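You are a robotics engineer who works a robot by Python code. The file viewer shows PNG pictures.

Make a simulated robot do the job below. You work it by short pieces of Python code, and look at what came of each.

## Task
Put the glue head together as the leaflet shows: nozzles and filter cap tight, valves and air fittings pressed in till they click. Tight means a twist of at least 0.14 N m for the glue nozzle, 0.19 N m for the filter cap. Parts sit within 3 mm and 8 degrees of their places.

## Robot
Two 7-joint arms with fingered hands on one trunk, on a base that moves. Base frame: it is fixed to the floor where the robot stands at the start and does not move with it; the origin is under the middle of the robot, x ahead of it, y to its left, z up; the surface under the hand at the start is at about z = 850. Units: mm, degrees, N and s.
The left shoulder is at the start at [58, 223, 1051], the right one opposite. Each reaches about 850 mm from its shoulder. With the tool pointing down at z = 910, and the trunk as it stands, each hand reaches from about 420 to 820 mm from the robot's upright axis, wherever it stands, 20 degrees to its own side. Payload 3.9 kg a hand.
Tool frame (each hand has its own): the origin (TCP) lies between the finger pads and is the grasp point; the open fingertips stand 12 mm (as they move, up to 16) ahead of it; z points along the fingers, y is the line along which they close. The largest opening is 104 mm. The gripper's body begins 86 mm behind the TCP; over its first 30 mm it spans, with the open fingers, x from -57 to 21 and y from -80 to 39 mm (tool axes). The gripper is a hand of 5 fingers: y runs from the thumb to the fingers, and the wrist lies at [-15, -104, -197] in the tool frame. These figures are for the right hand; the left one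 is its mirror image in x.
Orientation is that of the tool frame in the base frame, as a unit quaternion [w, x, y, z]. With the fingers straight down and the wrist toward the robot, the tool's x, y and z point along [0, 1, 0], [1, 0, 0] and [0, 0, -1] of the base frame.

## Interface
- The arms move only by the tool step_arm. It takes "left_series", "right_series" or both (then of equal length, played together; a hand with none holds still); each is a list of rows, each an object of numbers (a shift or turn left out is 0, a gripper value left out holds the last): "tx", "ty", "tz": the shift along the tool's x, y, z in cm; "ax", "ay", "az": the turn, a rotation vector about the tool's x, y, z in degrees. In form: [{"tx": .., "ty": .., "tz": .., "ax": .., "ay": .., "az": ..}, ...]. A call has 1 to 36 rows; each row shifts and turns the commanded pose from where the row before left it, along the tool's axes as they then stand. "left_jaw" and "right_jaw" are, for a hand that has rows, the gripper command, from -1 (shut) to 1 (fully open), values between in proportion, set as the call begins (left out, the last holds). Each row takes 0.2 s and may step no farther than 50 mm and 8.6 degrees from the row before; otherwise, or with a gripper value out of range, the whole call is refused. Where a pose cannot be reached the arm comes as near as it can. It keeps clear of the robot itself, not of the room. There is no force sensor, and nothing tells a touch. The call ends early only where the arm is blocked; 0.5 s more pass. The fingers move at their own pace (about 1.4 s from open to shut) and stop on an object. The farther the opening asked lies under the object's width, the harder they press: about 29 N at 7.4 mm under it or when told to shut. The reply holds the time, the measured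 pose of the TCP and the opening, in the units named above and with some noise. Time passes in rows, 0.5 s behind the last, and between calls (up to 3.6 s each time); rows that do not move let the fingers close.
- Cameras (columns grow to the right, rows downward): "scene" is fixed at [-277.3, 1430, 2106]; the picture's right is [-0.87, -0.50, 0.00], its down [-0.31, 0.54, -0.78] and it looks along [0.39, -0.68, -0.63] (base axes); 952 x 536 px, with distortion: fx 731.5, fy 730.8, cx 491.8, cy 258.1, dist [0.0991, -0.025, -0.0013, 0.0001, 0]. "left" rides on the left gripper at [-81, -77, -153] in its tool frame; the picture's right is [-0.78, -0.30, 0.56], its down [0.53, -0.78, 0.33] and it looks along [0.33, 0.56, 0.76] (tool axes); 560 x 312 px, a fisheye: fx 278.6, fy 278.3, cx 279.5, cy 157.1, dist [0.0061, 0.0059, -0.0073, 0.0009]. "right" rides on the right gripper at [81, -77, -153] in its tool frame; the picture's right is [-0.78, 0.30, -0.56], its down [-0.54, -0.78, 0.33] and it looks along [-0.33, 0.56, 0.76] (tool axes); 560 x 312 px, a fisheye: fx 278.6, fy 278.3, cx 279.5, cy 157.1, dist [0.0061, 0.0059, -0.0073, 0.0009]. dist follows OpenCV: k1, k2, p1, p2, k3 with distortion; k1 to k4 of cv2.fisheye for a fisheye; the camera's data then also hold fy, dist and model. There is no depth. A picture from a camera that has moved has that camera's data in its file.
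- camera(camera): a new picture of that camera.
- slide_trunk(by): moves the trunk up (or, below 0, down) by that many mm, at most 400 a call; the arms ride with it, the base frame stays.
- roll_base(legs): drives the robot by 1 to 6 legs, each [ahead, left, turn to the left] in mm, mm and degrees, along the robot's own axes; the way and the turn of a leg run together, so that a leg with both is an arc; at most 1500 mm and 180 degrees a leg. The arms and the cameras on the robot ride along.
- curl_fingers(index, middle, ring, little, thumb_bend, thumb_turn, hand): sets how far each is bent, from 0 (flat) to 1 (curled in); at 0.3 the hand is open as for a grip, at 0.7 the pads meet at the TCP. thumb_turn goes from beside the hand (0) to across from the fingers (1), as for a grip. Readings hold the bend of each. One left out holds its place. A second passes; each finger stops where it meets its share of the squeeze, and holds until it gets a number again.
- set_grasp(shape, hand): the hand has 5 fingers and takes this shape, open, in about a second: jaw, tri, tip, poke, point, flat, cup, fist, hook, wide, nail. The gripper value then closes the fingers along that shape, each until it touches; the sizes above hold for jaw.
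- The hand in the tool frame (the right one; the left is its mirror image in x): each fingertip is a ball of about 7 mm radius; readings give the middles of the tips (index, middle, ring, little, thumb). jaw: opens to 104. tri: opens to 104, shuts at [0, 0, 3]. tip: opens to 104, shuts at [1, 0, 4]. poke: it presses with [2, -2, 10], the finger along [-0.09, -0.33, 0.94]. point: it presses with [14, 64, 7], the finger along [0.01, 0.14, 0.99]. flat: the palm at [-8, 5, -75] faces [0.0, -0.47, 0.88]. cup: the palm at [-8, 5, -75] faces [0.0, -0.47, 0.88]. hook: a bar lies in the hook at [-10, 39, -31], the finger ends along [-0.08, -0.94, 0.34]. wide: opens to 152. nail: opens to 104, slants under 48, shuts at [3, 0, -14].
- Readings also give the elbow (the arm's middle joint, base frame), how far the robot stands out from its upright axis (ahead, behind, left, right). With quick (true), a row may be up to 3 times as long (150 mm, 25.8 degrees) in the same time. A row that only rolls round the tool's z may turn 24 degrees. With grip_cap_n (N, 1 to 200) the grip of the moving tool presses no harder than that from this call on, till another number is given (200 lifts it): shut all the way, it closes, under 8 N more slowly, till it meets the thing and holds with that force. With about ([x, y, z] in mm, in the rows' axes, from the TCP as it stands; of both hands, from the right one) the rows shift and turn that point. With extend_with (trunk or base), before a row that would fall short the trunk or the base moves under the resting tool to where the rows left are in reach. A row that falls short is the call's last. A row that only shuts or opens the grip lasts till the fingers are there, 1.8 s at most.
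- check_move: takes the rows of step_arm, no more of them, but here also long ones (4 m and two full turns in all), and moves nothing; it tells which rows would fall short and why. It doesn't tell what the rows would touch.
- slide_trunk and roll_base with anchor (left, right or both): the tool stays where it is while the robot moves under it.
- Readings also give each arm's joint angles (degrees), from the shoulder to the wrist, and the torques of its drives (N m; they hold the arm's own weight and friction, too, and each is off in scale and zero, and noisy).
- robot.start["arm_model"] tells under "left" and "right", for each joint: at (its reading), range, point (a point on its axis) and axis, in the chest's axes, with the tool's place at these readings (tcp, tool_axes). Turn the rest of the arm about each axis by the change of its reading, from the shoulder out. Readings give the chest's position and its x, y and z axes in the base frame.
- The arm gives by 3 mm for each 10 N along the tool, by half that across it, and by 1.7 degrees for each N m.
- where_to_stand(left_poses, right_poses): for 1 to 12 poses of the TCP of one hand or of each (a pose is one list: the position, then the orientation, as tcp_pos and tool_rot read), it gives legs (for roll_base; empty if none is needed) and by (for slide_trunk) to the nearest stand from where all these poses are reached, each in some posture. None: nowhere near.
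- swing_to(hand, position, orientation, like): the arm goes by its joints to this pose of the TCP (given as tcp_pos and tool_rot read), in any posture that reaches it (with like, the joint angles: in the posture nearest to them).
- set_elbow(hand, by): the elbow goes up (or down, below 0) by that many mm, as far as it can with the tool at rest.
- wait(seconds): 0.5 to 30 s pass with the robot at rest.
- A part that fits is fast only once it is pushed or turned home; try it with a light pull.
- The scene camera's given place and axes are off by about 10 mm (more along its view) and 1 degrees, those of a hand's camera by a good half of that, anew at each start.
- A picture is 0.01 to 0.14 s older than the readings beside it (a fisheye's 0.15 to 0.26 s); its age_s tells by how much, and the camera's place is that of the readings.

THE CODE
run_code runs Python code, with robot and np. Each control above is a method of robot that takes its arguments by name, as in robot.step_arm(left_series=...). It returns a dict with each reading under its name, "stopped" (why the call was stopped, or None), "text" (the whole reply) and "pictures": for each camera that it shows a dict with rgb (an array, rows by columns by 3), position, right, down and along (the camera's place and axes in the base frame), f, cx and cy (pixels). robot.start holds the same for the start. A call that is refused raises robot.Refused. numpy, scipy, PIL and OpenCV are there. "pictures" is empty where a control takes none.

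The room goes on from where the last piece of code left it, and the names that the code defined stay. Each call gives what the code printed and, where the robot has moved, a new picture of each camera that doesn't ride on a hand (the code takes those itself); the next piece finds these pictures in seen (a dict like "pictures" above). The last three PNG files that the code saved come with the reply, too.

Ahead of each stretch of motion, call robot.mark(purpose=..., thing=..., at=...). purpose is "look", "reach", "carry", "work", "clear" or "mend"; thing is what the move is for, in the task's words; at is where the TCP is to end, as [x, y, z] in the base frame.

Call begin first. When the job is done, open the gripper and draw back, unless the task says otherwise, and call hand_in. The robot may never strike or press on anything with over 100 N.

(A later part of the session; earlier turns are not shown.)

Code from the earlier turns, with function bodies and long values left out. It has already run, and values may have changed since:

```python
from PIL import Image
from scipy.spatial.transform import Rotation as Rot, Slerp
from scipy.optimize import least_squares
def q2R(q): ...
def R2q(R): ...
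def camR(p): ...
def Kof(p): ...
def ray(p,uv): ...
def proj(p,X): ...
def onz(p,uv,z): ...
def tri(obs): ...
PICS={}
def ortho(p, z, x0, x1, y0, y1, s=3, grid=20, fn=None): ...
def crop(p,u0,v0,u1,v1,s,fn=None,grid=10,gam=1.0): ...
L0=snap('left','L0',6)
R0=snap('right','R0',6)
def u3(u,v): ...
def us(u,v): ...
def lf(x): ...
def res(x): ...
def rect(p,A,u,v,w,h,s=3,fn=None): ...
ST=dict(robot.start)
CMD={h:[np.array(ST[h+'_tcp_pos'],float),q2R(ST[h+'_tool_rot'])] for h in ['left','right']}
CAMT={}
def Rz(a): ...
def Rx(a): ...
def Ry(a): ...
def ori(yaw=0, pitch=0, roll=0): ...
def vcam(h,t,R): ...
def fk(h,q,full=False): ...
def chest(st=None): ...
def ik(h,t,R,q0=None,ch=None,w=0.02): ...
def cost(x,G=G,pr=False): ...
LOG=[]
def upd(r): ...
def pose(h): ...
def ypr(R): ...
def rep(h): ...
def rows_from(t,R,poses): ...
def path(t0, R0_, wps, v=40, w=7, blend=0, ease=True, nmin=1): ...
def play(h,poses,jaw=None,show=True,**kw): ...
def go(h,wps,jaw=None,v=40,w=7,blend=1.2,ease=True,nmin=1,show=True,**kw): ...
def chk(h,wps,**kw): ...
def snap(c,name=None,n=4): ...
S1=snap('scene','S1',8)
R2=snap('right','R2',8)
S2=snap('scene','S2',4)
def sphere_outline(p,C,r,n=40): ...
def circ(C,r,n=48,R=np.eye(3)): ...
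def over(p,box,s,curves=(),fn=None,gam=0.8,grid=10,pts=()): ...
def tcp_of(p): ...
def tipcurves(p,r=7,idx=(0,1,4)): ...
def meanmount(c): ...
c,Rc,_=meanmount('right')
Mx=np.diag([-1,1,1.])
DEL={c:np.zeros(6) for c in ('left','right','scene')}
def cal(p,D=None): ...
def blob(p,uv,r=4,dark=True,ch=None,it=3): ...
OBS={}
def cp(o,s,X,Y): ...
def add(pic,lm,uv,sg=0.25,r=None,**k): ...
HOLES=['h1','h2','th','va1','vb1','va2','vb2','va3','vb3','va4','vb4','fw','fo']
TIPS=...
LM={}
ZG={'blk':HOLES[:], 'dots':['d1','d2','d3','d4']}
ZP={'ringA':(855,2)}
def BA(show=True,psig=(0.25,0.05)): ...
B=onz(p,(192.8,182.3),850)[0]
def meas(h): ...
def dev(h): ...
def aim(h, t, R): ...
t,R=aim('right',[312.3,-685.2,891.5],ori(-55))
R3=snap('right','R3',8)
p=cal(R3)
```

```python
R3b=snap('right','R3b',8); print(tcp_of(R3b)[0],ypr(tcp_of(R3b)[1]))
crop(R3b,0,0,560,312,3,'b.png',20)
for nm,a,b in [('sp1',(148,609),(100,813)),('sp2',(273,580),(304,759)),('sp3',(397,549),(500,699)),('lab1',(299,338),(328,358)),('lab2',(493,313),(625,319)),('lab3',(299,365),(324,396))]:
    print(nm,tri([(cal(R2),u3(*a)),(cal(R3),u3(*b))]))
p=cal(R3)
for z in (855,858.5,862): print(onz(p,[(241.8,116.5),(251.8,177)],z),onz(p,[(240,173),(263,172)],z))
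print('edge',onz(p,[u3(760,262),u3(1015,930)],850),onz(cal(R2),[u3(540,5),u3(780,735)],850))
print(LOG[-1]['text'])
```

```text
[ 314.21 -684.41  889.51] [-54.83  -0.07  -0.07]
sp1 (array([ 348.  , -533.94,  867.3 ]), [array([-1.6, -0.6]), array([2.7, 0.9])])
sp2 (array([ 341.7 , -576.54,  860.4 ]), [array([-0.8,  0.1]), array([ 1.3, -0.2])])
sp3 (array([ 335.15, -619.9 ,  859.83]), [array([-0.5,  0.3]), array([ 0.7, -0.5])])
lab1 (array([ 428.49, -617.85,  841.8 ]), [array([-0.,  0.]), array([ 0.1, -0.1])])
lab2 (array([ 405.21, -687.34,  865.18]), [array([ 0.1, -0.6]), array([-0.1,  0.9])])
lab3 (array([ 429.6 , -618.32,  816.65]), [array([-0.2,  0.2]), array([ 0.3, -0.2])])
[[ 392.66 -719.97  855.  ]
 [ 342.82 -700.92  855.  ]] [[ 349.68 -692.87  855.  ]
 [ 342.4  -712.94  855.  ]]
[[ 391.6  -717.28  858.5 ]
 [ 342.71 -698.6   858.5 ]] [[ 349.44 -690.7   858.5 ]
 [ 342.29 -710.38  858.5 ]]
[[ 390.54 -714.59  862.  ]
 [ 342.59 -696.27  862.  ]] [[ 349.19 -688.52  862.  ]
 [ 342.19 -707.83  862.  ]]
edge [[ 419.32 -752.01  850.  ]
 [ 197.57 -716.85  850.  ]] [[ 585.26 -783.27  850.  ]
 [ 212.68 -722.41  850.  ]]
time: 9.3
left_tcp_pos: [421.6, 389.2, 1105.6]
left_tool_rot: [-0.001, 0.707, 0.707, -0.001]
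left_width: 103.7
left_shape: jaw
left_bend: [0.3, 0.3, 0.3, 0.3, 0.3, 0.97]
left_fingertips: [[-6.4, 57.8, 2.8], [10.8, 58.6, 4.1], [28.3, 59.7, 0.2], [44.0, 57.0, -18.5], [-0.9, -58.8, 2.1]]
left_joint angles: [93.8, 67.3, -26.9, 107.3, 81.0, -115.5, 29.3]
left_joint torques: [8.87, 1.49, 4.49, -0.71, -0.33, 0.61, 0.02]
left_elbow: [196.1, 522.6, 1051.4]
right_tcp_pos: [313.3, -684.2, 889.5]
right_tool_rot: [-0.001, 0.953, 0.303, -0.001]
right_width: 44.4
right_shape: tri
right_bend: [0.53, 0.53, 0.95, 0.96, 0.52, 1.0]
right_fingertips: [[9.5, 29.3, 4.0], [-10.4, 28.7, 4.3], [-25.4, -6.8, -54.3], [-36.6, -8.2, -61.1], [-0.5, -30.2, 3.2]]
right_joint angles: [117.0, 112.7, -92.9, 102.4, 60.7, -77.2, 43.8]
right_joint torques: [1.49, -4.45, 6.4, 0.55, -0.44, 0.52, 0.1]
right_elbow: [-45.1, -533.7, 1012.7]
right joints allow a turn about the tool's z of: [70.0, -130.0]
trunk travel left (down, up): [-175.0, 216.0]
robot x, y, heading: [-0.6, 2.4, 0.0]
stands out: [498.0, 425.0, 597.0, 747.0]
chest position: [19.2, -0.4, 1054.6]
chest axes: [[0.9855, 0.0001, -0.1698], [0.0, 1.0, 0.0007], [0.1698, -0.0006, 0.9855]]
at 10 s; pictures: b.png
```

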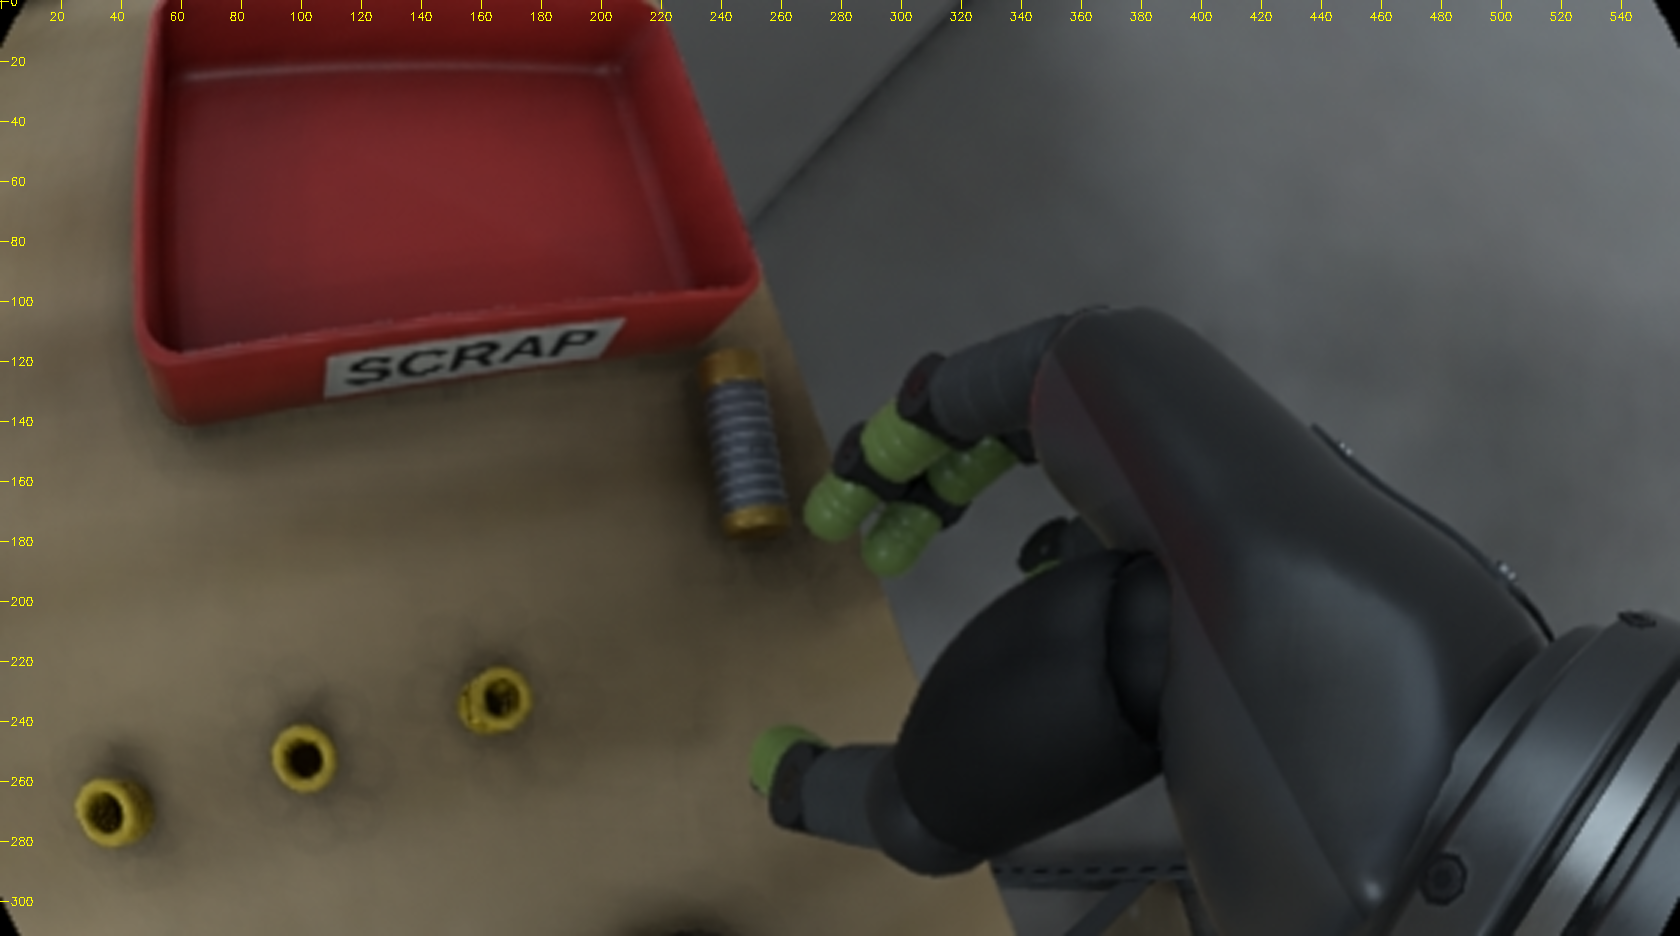

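```python
for t,R in path(*R2['cmd'],[(CMD['right'][0]+[0,0,45],CMD['right'][1]),tuple(CMD['right'])],25,7,1.2): print(t,ypr(R))
for l in LOG: print(l['time'],l['right_elbow'],l['chest position'],l['right_fingertips'][:2])
S3=snap('scene','S3',6)
a=np.hstack([over(S,(620,50,740,190),5,grid=0) for S in (S1,S2,S3)]); Image.fromarray(a).save('a.png')
print(np.abs(R3['rgbf']-R3b['rgbf']).mean(), R2['age_s'],R3['age_s'])
p=cal(R2)
over(p,(170,145,230,205),16,[circ([312.3,-685.2,z],8.5) for z in (850,900)],'b.png')
```

```text
[ 263.68 -671.92  977.18] [-55.01  -0.04  -0.03]
[ 279.47 -675.41  962.97] [-55.03  -0.1   -0.09]
[ 295.26 -678.9   948.75] [-55.05  -0.17  -0.15]
[ 307.38 -681.58  932.84] [-55.07  -0.23  -0.21]
[ 311.95 -682.59  913.42] [-55.07  -0.24  -0.22]
[ 311.99 -682.6   896.22] [-55.07  -0.24  -0.22]
[ 311.99 -682.6   888.68] [-55.07  -0.24  -0.22]
4.0 [59.3, -551.5, 1054.0] [17.8, -0.1, 1058.0] [[6.3, 58.3, 3.7], [-11.5, 59.4, 4.1]]
5.0 [59.3, -551.5, 1054.0] [17.8, -0.1, 1058.0] [[8.5, 57.5, 3.8], [-8.7, 59.2, 3.8]]
7.5 [-54.9, -528.4, 1009.3] [18.6, -1.5, 1055.3] [[8.4, 33.0, 3.6], [-7.9, 32.7, 3.1]]
9.3 [-45.1, -533.7, 1012.7] [19.2, -0.4, 1054.6] [[9.5, 29.3, 4.0], [-10.4, 28.7, 4.3]]
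1.6384864 0.186 0.185
at 10 s; pictures: a.png, b.png
```

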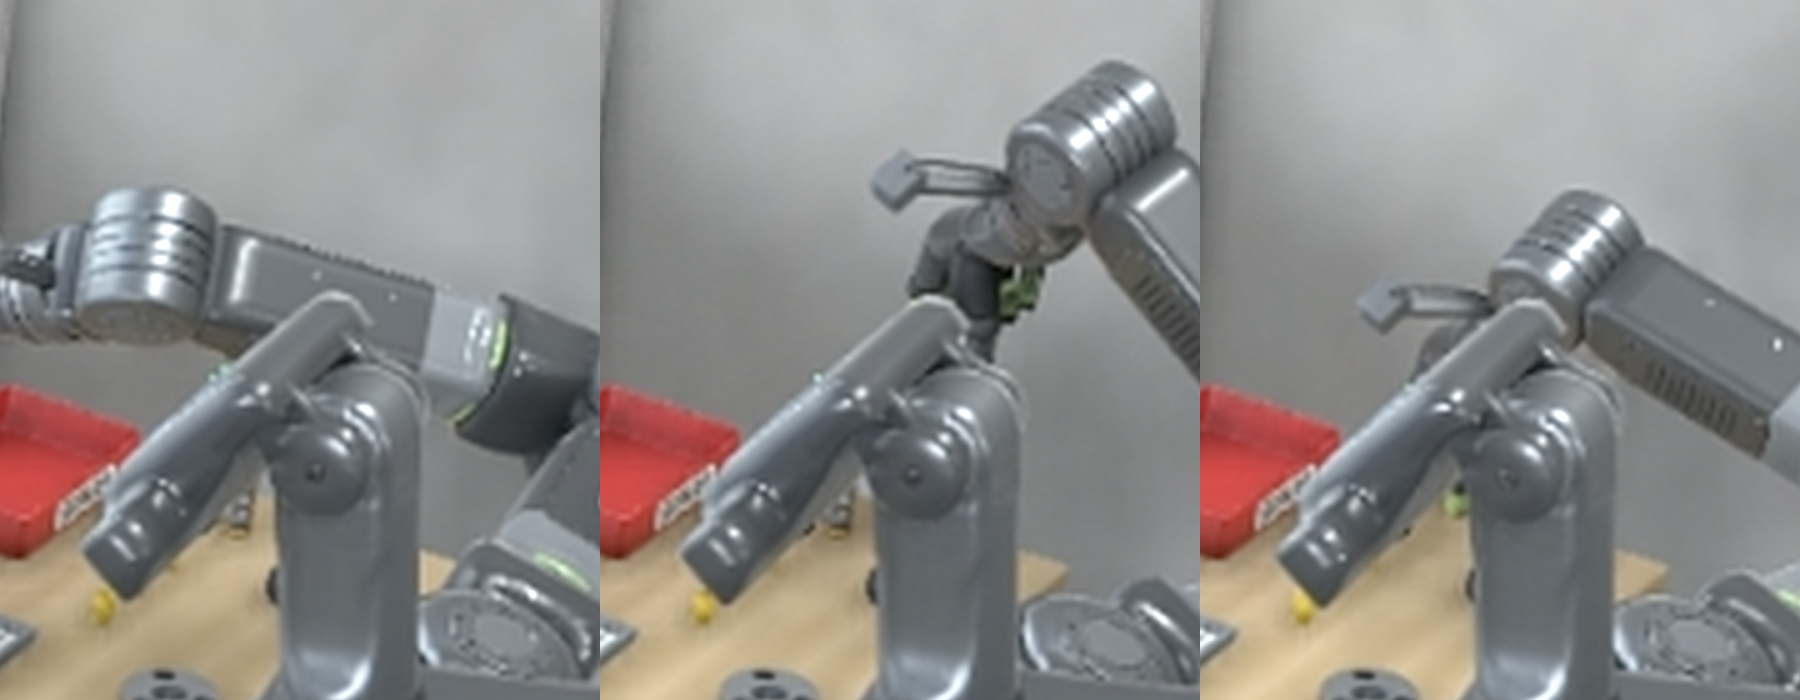

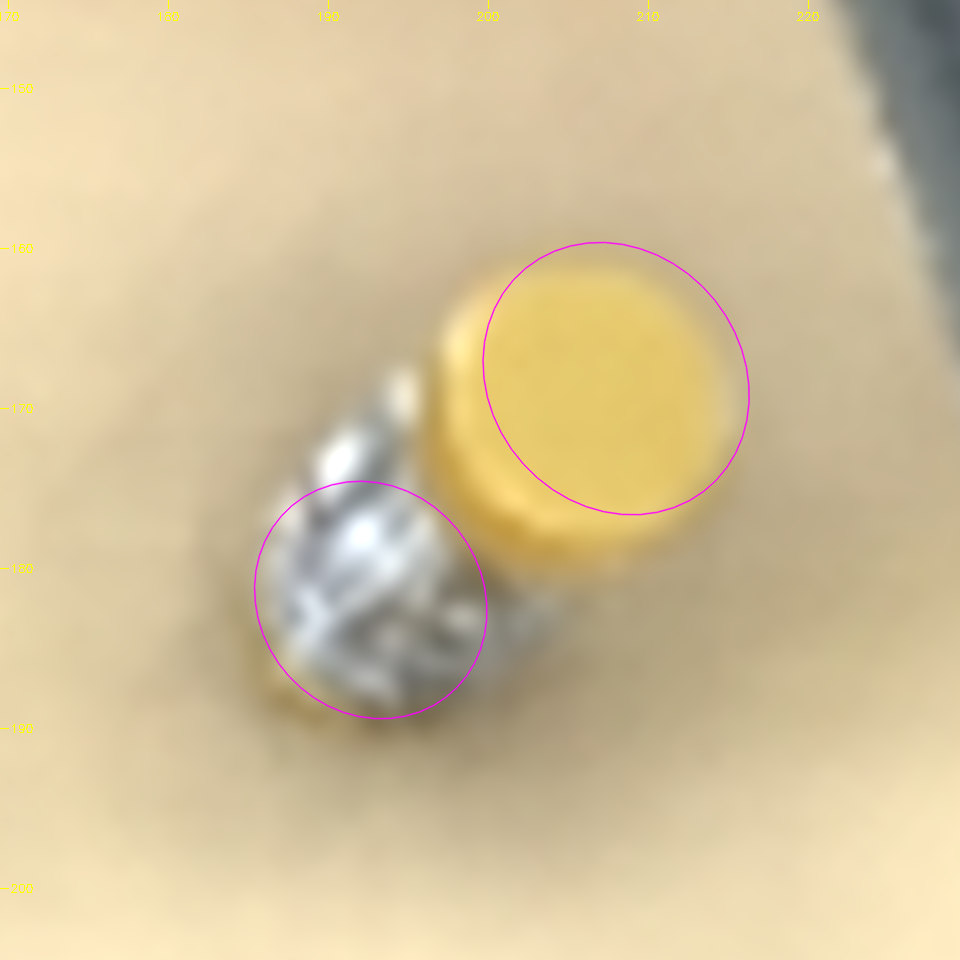

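```python
p=cal(R3b)
print('tray foot',onz(p,[(62,141),(150,128),(232,114)],850)); print('rim',onz(p,[(60,117),(150,105),(248,96)],885))
E=onz(p,[(242.3,118),(251.7,175.5)],858.7); print(E,np.linalg.norm(E[0]-E[1]))
ax=(E[0]-E[1])/np.linalg.norm(E[0]-E[1]); fy=np.degrees(np.arctan2(ax[1],ax[0])); G=E[1]+ax*17; print(fy,G)
Rg=ori(fy-90)
chk('right',[(G+[0,0,52],Rg),(G+[0,0,3],Rg)])
def shake(az,el=0):  # right hand, tool x up, tool z along azimuth az
    z=np.array([np.cos(np.radians(az)),np.sin(np.radians(az)),0]); x=np.array([0,0,1.]); return np.array([x,np.cross(z,x),z]).T
print(shake(70))
for az in (40,60,80,100):
    for P in ([500,180,1010],[560,180,1010]):
        q,e=ik('right',np.array(P,float),shake(az),[90,40,-30,90,0,0,0]); c,C=chest(); print(az,P,q,round(e,1),c+C@fk('right',q,True)[2][3],P+shake(az)@[-15,-104,-197])
```

```text
tray foot [[ 420.21 -578.4   850.  ]
 [ 408.09 -643.17  850.  ]
 [ 398.97 -715.61  850.  ]]
rim [[ 419.34 -581.07  885.  ]
 [ 409.6  -636.98  885.  ]
 [ 397.66 -711.06  885.  ]]
[[ 390.15 -716.87  858.7 ]
 [ 343.77 -699.03  858.7 ]] 49.69432601350279
-21.040637972582484 [ 359.63 -705.14  858.7 ]
every row is in reach
right fingertips at the last pose, as now bent (base frame): [[359.0, -737.0, 859.0], [342.0, -731.0, 859.0], [340.0, -691.0, 918.0], [330.0, -687.0, 925.0], [372.0, -679.0, 860.0]]
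[[ 0.    0.94  0.34]
 [ 0.   -0.34  0.94]
 [ 1.    0.    0.  ]]
40 [500, 180, 1010] [ 38.18 -23.   -57.47 102.41 -57.18 -75.6  132.95] 0.0 [207.22 -81.23 794.12] [282.24 133.04 995.  ]
40 [560, 180, 1010] [ 44.   -23.   -50.63  93.6  -53.   -69.16 135.47] 0.0 [234.12 -82.55 811.29] [342.24 133.04 995.  ]
60 [500, 180, 1010] [ 28.36 -23.   -43.52 111.88 -31.41 -54.25 106.5 ] 0.0 [165.63 -84.01 772.3 ] [311.43  61.39 995.  ]
60 [560, 180, 1010] [ 36.13 -23.   -36.5  101.91 -25.84 -49.14 106.48] 0.0 [203.67 -85.77 789.55] [371.43  61.39 995.  ]
80 [500, 180, 1010] [ 29.84 -23.   -29.18 112.04   9.22 -52.66  75.43] 0.0 [176.03 -87.7  774.73] [363.37   4.05 995.  ]
80 [560, 180, 1010] [ 38.4  -22.5  -23.18 100.27  15.81 -48.21  72.19] 0.0 [217.17 -92.08 794.27] [423.37   4.05 995.  ]
100 [500, 180, 1010] [ 49.36   0.09 -37.25 102.86  47.04 -42.99  78.26] 0.0 [ 278.49 -213.18  805.9 ] [431.79 -32.07 995.  ]
100 [560, 180, 1010] [ 56.58  -0.02 -36.77  88.85  59.02 -38.1   68.17] 0.0 [ 307.21 -212.77  835.75] [491.79 -32.07 995.  ]
at 10 s; pictures: scene
```

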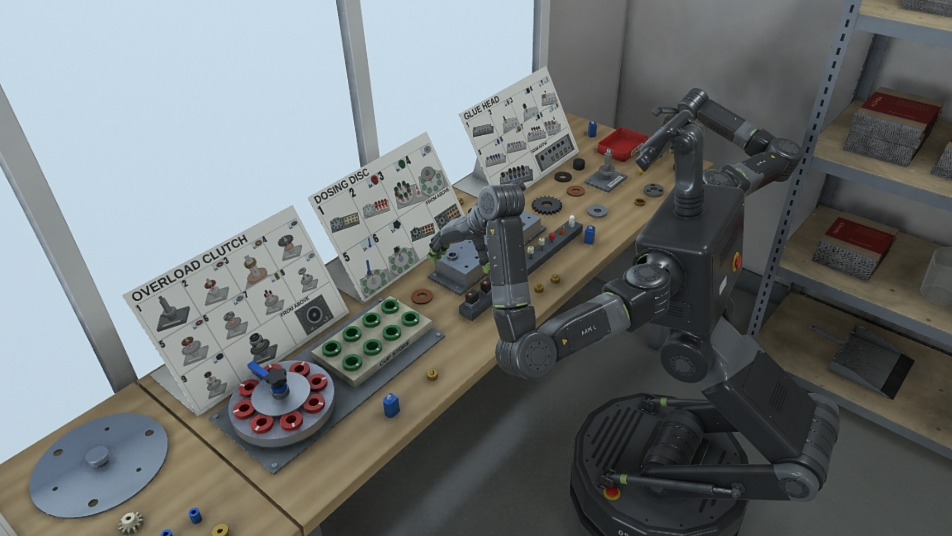

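```python
robot.mark(purpose='mend',thing='filter',at=[360,-705,912])
t,R=aim('right',G+[0,0,53],Rg)
c0,C0=CMD['right']
go('right',[(c0+[5,0,25],ori(-62)),(t,R)],v=18,w=7)
R4=snap('right','R4',8); print(tcp_of(R4)[0],ypr(tcp_of(R4)[1]),ST['right_fingertips'])
def cylc(A,B,r,p=None):
    d=(B-A)/np.linalg.norm(B-A); a=np.cross(d,[0.01,0.02,1]) if abs(d[2])<.9 else np.cross(d,[1,0,0]); a/=np.linalg.norm(a); M=np.array([a,np.cross(d,a),d]).T
    out=[circ(A,r,R=M),circ(B,r,R=M)]
    if p is not None:
        n=np.cross(d,(A+B)/2-p['position']); n/=np.linalg.norm(n); out+=[np.array([A+s*r*n,B+s*r*n]) for s in (1,-1)]
    return out
p=cal(R4); uv=proj(p,E.mean(0))[0]
over(p,(uv[0]-50,uv[1]-40,uv[0]+50,uv[1]+40),10,cylc(E[0],E[1],8.7,p),'a.png')
crop(R4,0,0,560,312,3,'b.png',20)
p=cal(R3b); uv=proj(p,E.mean(0))[0]
over(p,(uv[0]-50,uv[1]-40,uv[0]+50,uv[1]+40),10,cylc(E[0],E[1],8.7,p),'c.png')
```

```text
[12.0] right tcp [ 358.7 -704.1  911.9] ypr [-111.09   -0.02    0.11] err [ 1.29 -0.78  1.02] rerr [-0.08 -0.33  0.19] w 44.4 stopped None
    q [110.5, 88.2, -89.8, 82.2, 51.3, -107.6, 95.6] tq [6.87, -2.89, 5.86, 0.64, -0.52, -0.05, 0.1]
[ 360.46 -705.52  911.58] [-111.2     0.01    0.09] [[9.5, 29.3, 4.0], [-10.4, 28.7, 4.3], [-25.4, -6.8, -54.3], [-36.6, -8.2, -61.1], [-0.5, -30.2, 3.2]]
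at 12 s; pictures: scene, a.png, b.png, c.png
```

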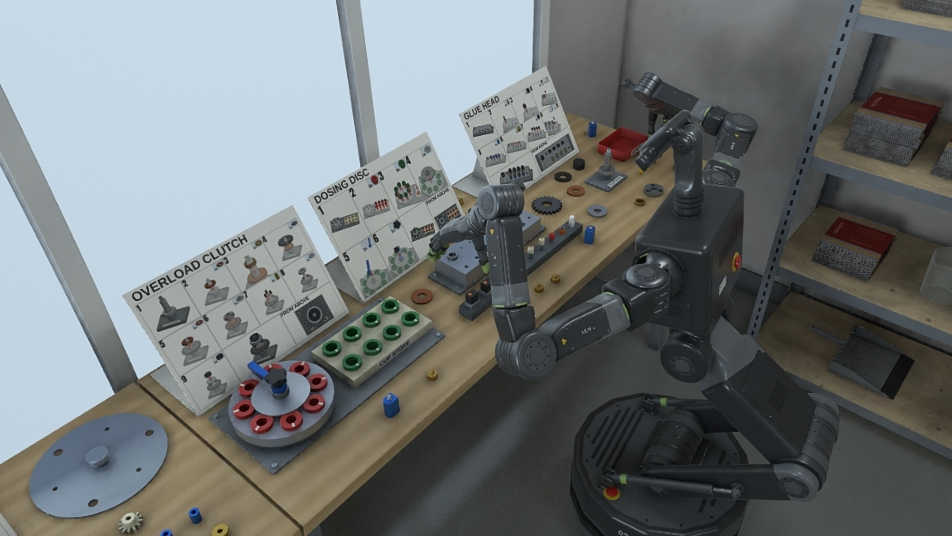

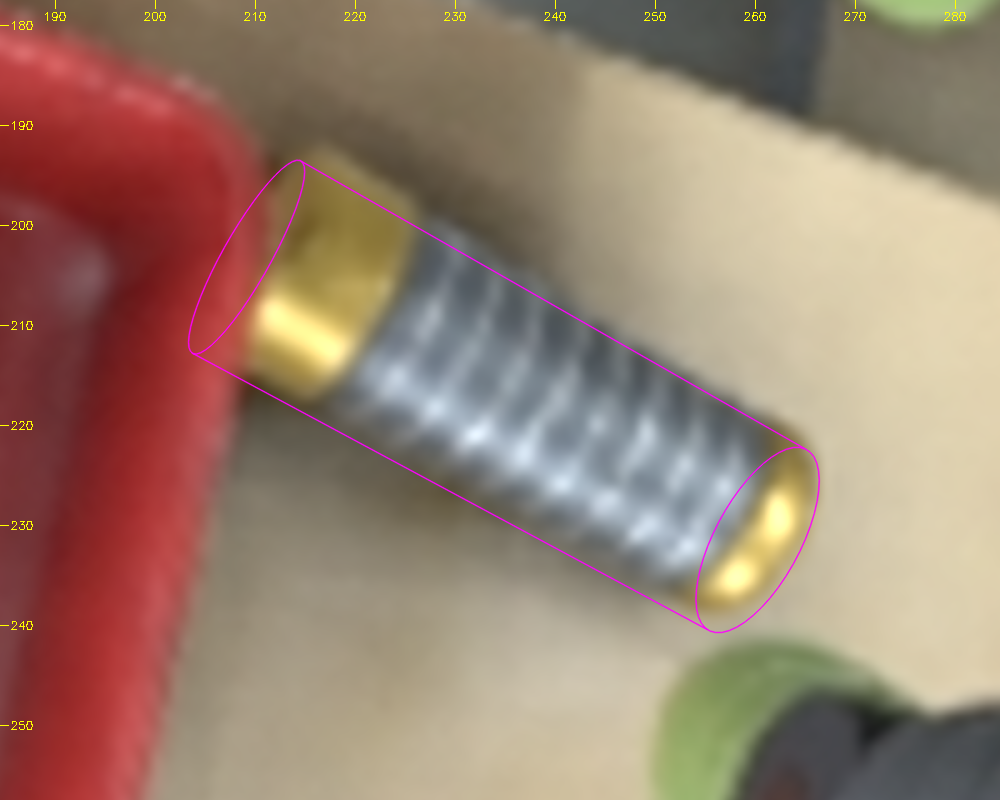

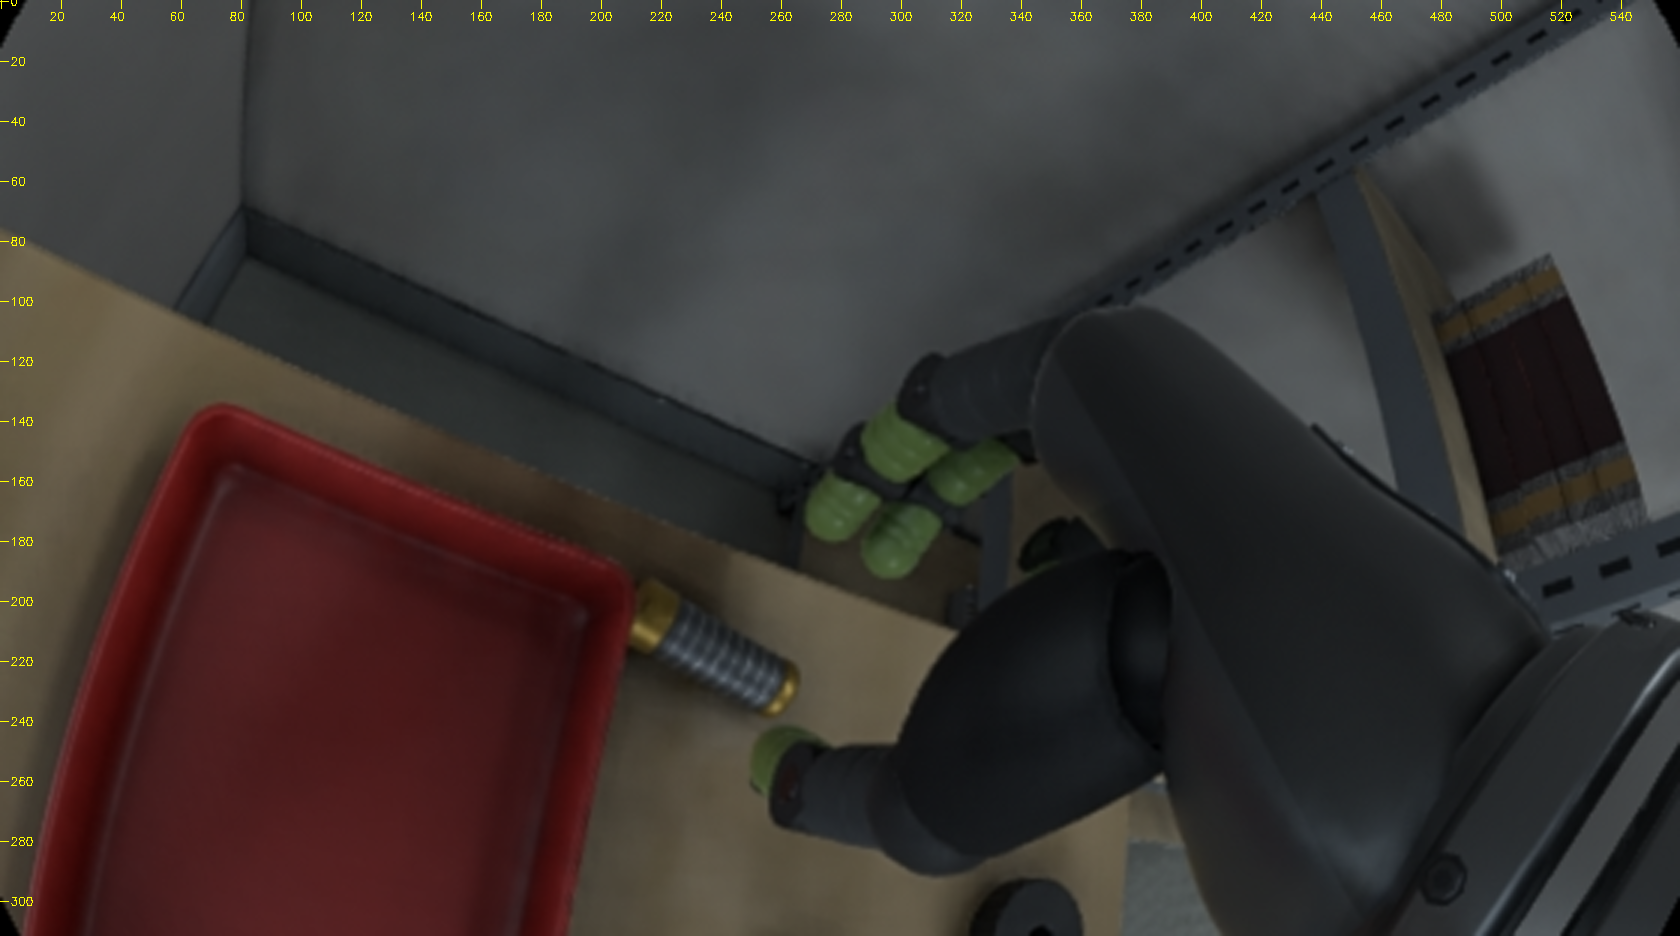

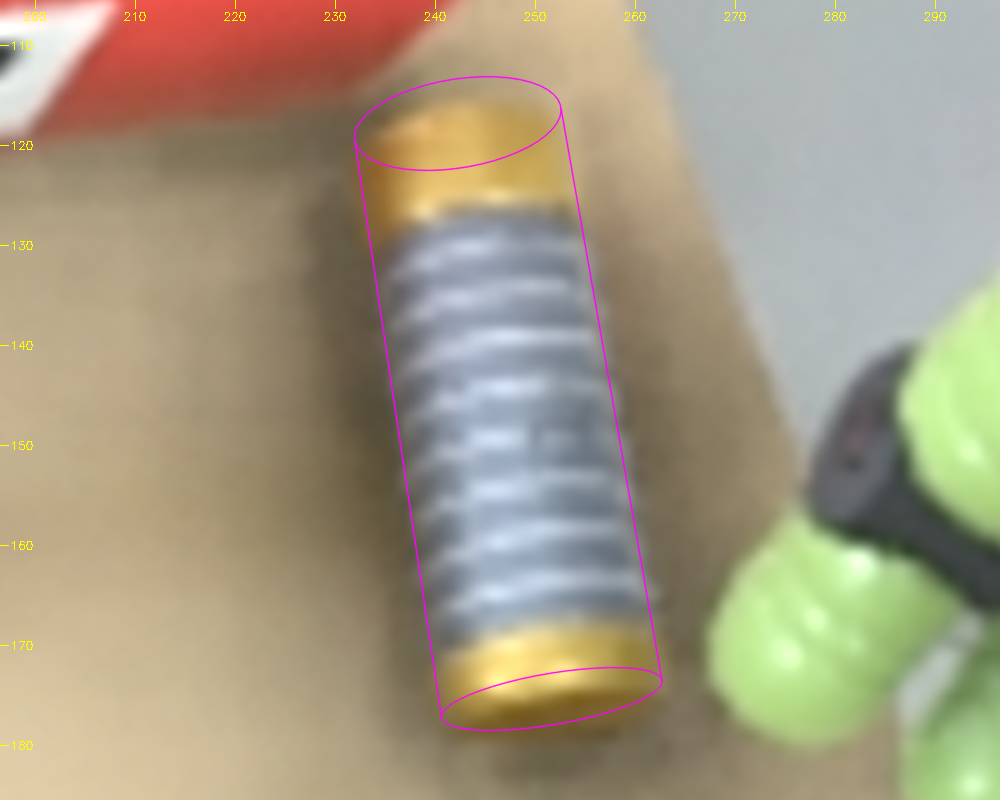

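```python
G=np.array([358.0,-705.5,862.5])
robot.mark(purpose='mend',thing='filter',at=G.tolist())
t,R=aim('right',G,Rg)
go('right',[(t,R)],v=13)
print(meas('right')[0])
def hold(h,n=1): return [(CMD[h][0].copy(),CMD[h][1].copy()) for _ in range(n)]
def grip(h,jaw,cap=None,n=1):
    kw={} if cap is None else dict(grip_cap_n=cap)
    r=play(h,hold(h,n),jaw,show=False,**kw); print(f"[{ST['time']}] grip",h,ST[h+'_width'],[ST[h+'_fingertips'][i] for i in (0,1,4)],ST['stopped']); return r
R5=snap('right','R5',4)
r=grip('right',-1,14)
print(r['text'][:200])
R6=snap('right','R6',4)
Image.fromarray(np.hstack([over(p,(210,150,330,270),7) for p in (R5,R6)])).save('a.png')
```

```text
[13.6] right tcp [ 356.3 -706.4  863.6] ypr [-110.98   -0.02    0.11] err [ 1.35 -3.1   1.81] rerr [-0.12 -0.41  0.14] w 44.4 stopped None
    q [104.9, 89.6, -92.7, 83.5, 53.5, -100.7, 100.8] tq [6.89, -0.78, 5.7, 0.17, -0.65, -0.09, 0.07]
[ 357.6  -706.59  861.86]
[15.7] grip right 11.3 [[7.3, 10.6, 3.7], [-8.4, 11.3, 4.0], [-0.4, -16.8, 3.2]] None
time: 15.7
left_tcp_pos: [423.1, 388.0, 1105.7]
left_tool_rot: [-0.001, 0.707, 0.707, -0.001]
left_width: 103.7
left_shape: jaw
left_bend: [0.3, 0.3, 0.3, 0.3, 0.3, 0.97]
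left_fingertips: [[-6.4, 57.8
at 16 s; pictures: scene, a.png
```

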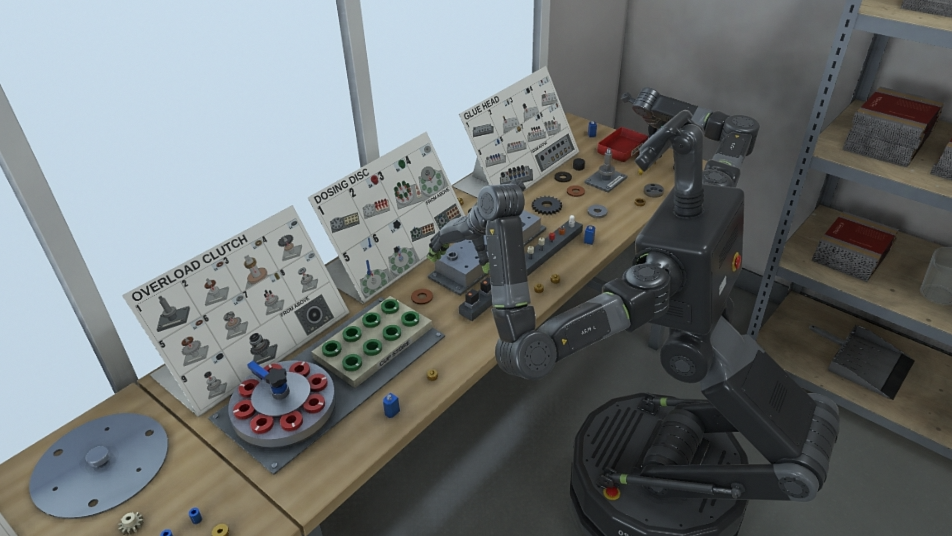

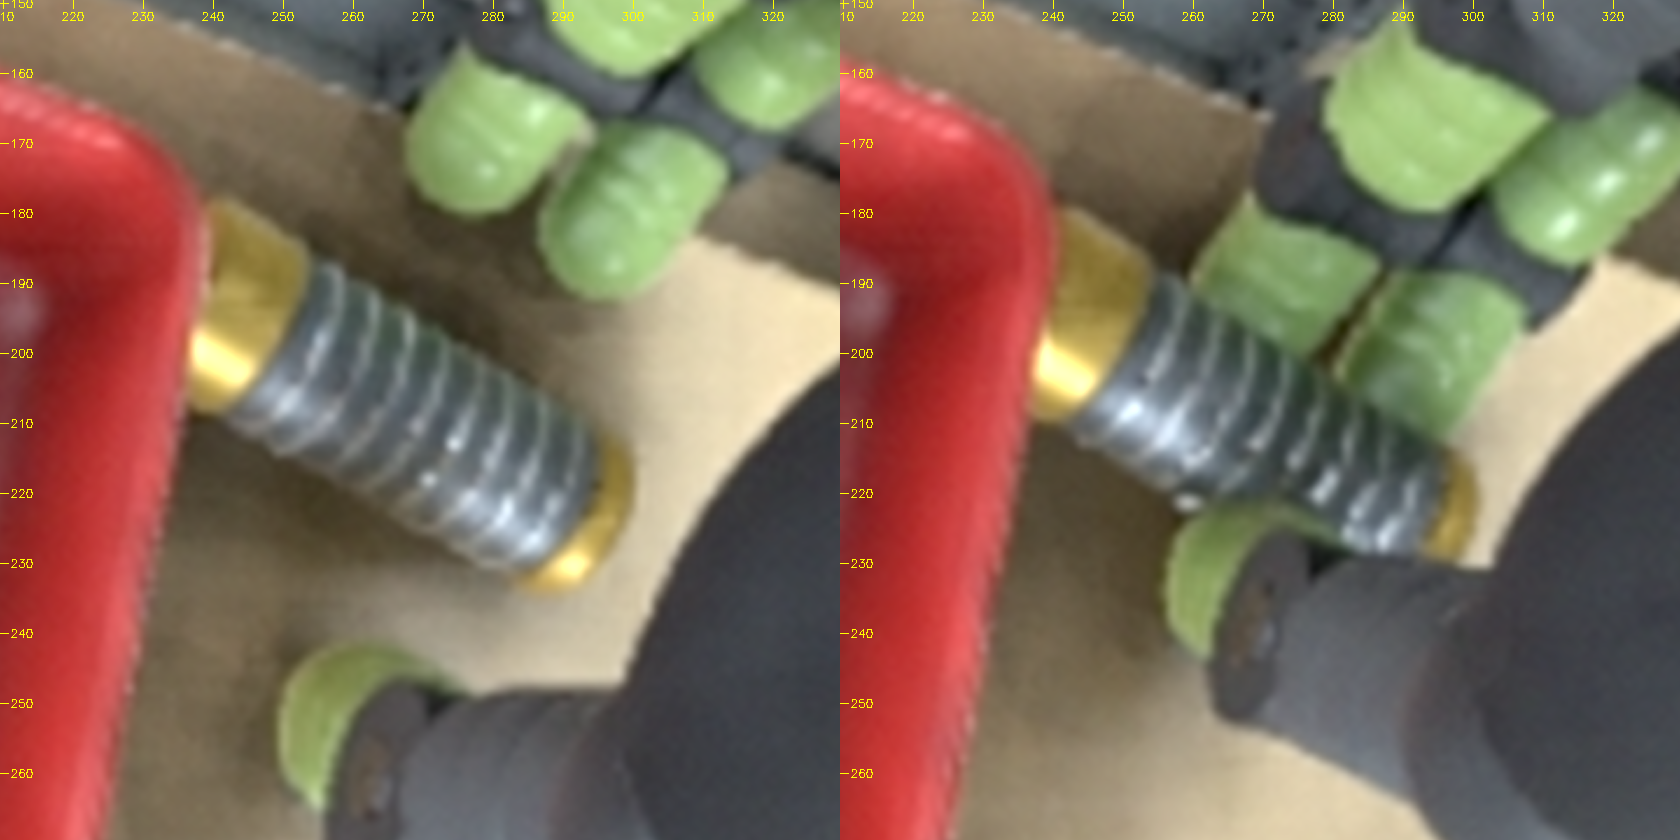

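```python
c,C=chest()
def lefthand_for(Rr): return np.array([Rr[:,1],-Rr[:,2],-Rr[:,0]]).T
for H in ([470,130,1030],[520,130,1030]):
  for yw,ro in ((20,50),(35,50),(35,60),(50,60)):
    Rr=ori(yw,0,ro); Rl=lefthand_for(Rr); H=np.array(H,float)
    q,e=ik('right',H,Rr,[110,30,-60,90,60,-80,70]); ql,el=ik('left',H+Rr[:,0]*28,Rl)
    print(H,yw,ro,'R',q.round(),round(e,1),(c+C@fk('right',q,True)[2][3]).round(),'L',ypr(Rl).round(),ql.round(),round(el,1),(c+C@fk('left',ql,True)[2][3]).round())
```

```text
[ 470.  130. 1030.] 20 50 R [ 89.  19. -58. 105.  70. -63.  79.] 0.0 [ 370. -314.  996.] L [-70.  40.  -0.] [ 55.  34.  -0. 113.  98. -82. -18.] 0.0 [267. 403. 873.]
[ 470.  130. 1030.] 35 50 R [ 86.  15. -53.  94.  86. -65.  54.] 0.0 [ 372. -294.  982.] L [-55.  40.   0.] [ 52.  40.  -2. 126.  85. -72.  -2.] 0.0 [241. 433. 877.]
[ 470.  130. 1030.] 35 60 R [ 80.  15. -49.  94.  89. -61.  53.] 0.0 [ 363. -297.  949.] L [-55.  30.  -0.] [ 64.  45. -14. 122.  87. -77.   3.] 0.0 [260. 451. 929.]
[ 470.  130. 1030.] 50 60 R [ 79.   7. -42.  79.  99. -75.  33.] 0.0 [ 370. -250.  947.] L [-40.  30.  -0.] [ 68.  50. -21. 131.  72. -76.  25.] 0.0 [253. 468. 953.]
[ 520.  130. 1030.] 20 50 R [ 89.  16. -57.  93.  74. -61.  69.] 0.0 [ 374. -300.  997.] L [-70.  40.  -0.] [ 61.  33.  -6. 102.  97. -80. -25.] 0.0 [286. 397. 890.]
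[ 520.  130. 1030.] 35 50 R [ 86.  11. -50.  81.  88. -68.  44.] 0.0 [ 377. -271.  985.] L [-55.  40.   0.] [ 57.  40.  -9. 116.  85. -68.  -8.] 0.0 [257. 432. 893.]
[ 520.  130. 1030.] 35 60 R [ 81.  11. -46.  81.  91. -65.  43.] 0.0 [ 370. -271.  955.] L [-55.  30.  -0.] [ 68.  42. -19. 112.  85. -75.  -3.] 0.0 [279. 437. 937.]
[ 520.  130. 1030.] 50 60 R [ 83.   2. -39.  63.  99. -79.  23.] 0.0 [ 377. -222.  968.] L [-40.  30.  -0.] [ 71.  47. -25. 122.  70. -73.  18.] 0.0 [270. 454. 954.]
at 16 s; pictures: none, as the robot has not moved
```

```python
def play2(pl,pr,jl=None,jr=None,**kw):
    n=max(len(pl),len(pr)); 
    pl=pl+[pl[-1]]*(n-len(pl)); pr=pr+[pr[-1]]*(n-len(pr))
    while pl:
        a,pl=pl[:36],pl[36:]; b,pr=pr[:36],pr[36:]
        k=dict(left_series=rows_from(*CMD['left'],a),right_series=rows_from(*CMD['right'],b))
        if jl is not None: k['left_jaw']=float(jl)
        if jr is not None: k['right_jaw']=float(jr)
        r=upd(robot.step_arm(**k,**kw)); CMD['left']=[x.copy() for x in a[-1]]; CMD['right']=[x.copy() for x in b[-1]]
        if r['stopped']: print('STOPPED',r['text']); break
    rep('left'); rep('right'); return r
H=np.array([490,130,1070.]); Rr=ori(35,0,65); Rl=lefthand_for(Rr)
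robot.mark(purpose='mend',thing='filter',at=H.tolist())
upd(robot.set_grasp(shape='tri',hand='left'))
c0,C0=CMD['right']
pr=path(c0,C0,[(c0+[-4,1,45],C0)],v=15,ease=False)
pr+=path(*pr[-1],[(c0+[0,15,100],ori(-100)),(np.array([470,-330,1060.]),ori(-35,0,25)),(H,Rr)],v=42,w=7.5,blend=4)
pl=path(*CMD['left'],[(H+Rr[:,0]*80+Rr[:,1]*(-3)+Rr[:,2]*3.5,Rl)],v=30,w=6)
pl=hold('left',len(pr)-len(pl))+pl
print(len(pr))
play2(pl,pr,jl=-0.15)
print(ST['right_elbow'],ST['left_elbow'],ST['right_fingertips'],ST['left_fingertips'])
R7=snap('right','R7',8); L7=snap('left','L7',8)
crop(R7,0,0,560,312,3,'a.png',20); crop(L7,0,0,560,312,3,'b.png',20)
```

```text
28
[23.6] left tcp [ 465.4  156.4 1142.3] ypr [-54.67  25.07  -0.1 ] err [-0.93 -2.17  1.27] rerr [-0.11  0.04  0.29] w 44.8 stopped None
    q [90.7, 47.5, -27.1, 109.1, 96.2, -83.3, 7.0] tq [12.75, 1.07, 4.88, -1.08, -0.01, 0.96, -0.07]
[23.6] right tcp [ 489.3  129.4 1072.4] ypr [35.07  0.07 64.91] err [-0.7 -0.6  2.4] rerr [-0.04 -0.11  0.07] w 10.7 stopped None
    q [95.8, 22.1, -66.6, 88.5, 112.7, -46.1, 47.2] tq [18.69, -0.1, 6.94, -0.23, 0.48, 0.93, -0.04]
[368.8, -327.2, 1033.3] [285.1, 458.6, 1029.0] [[9.1, 10.8, 4.0], [-8.4, 11.3, 4.0], [-25.3, -4.4, -65.4], [-36.9, -5.0, -69.9], [1.4, -15.6, 2.5]] [[-8.4, 29.1, 4.5], [9.4, 28.9, 3.9], [24.7, -7.2, -54.8], [36.4, -7.9, -61.4], [-0.3, -29.8, 3.4]]
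at 24 s; pictures: scene, a.png, b.png
```

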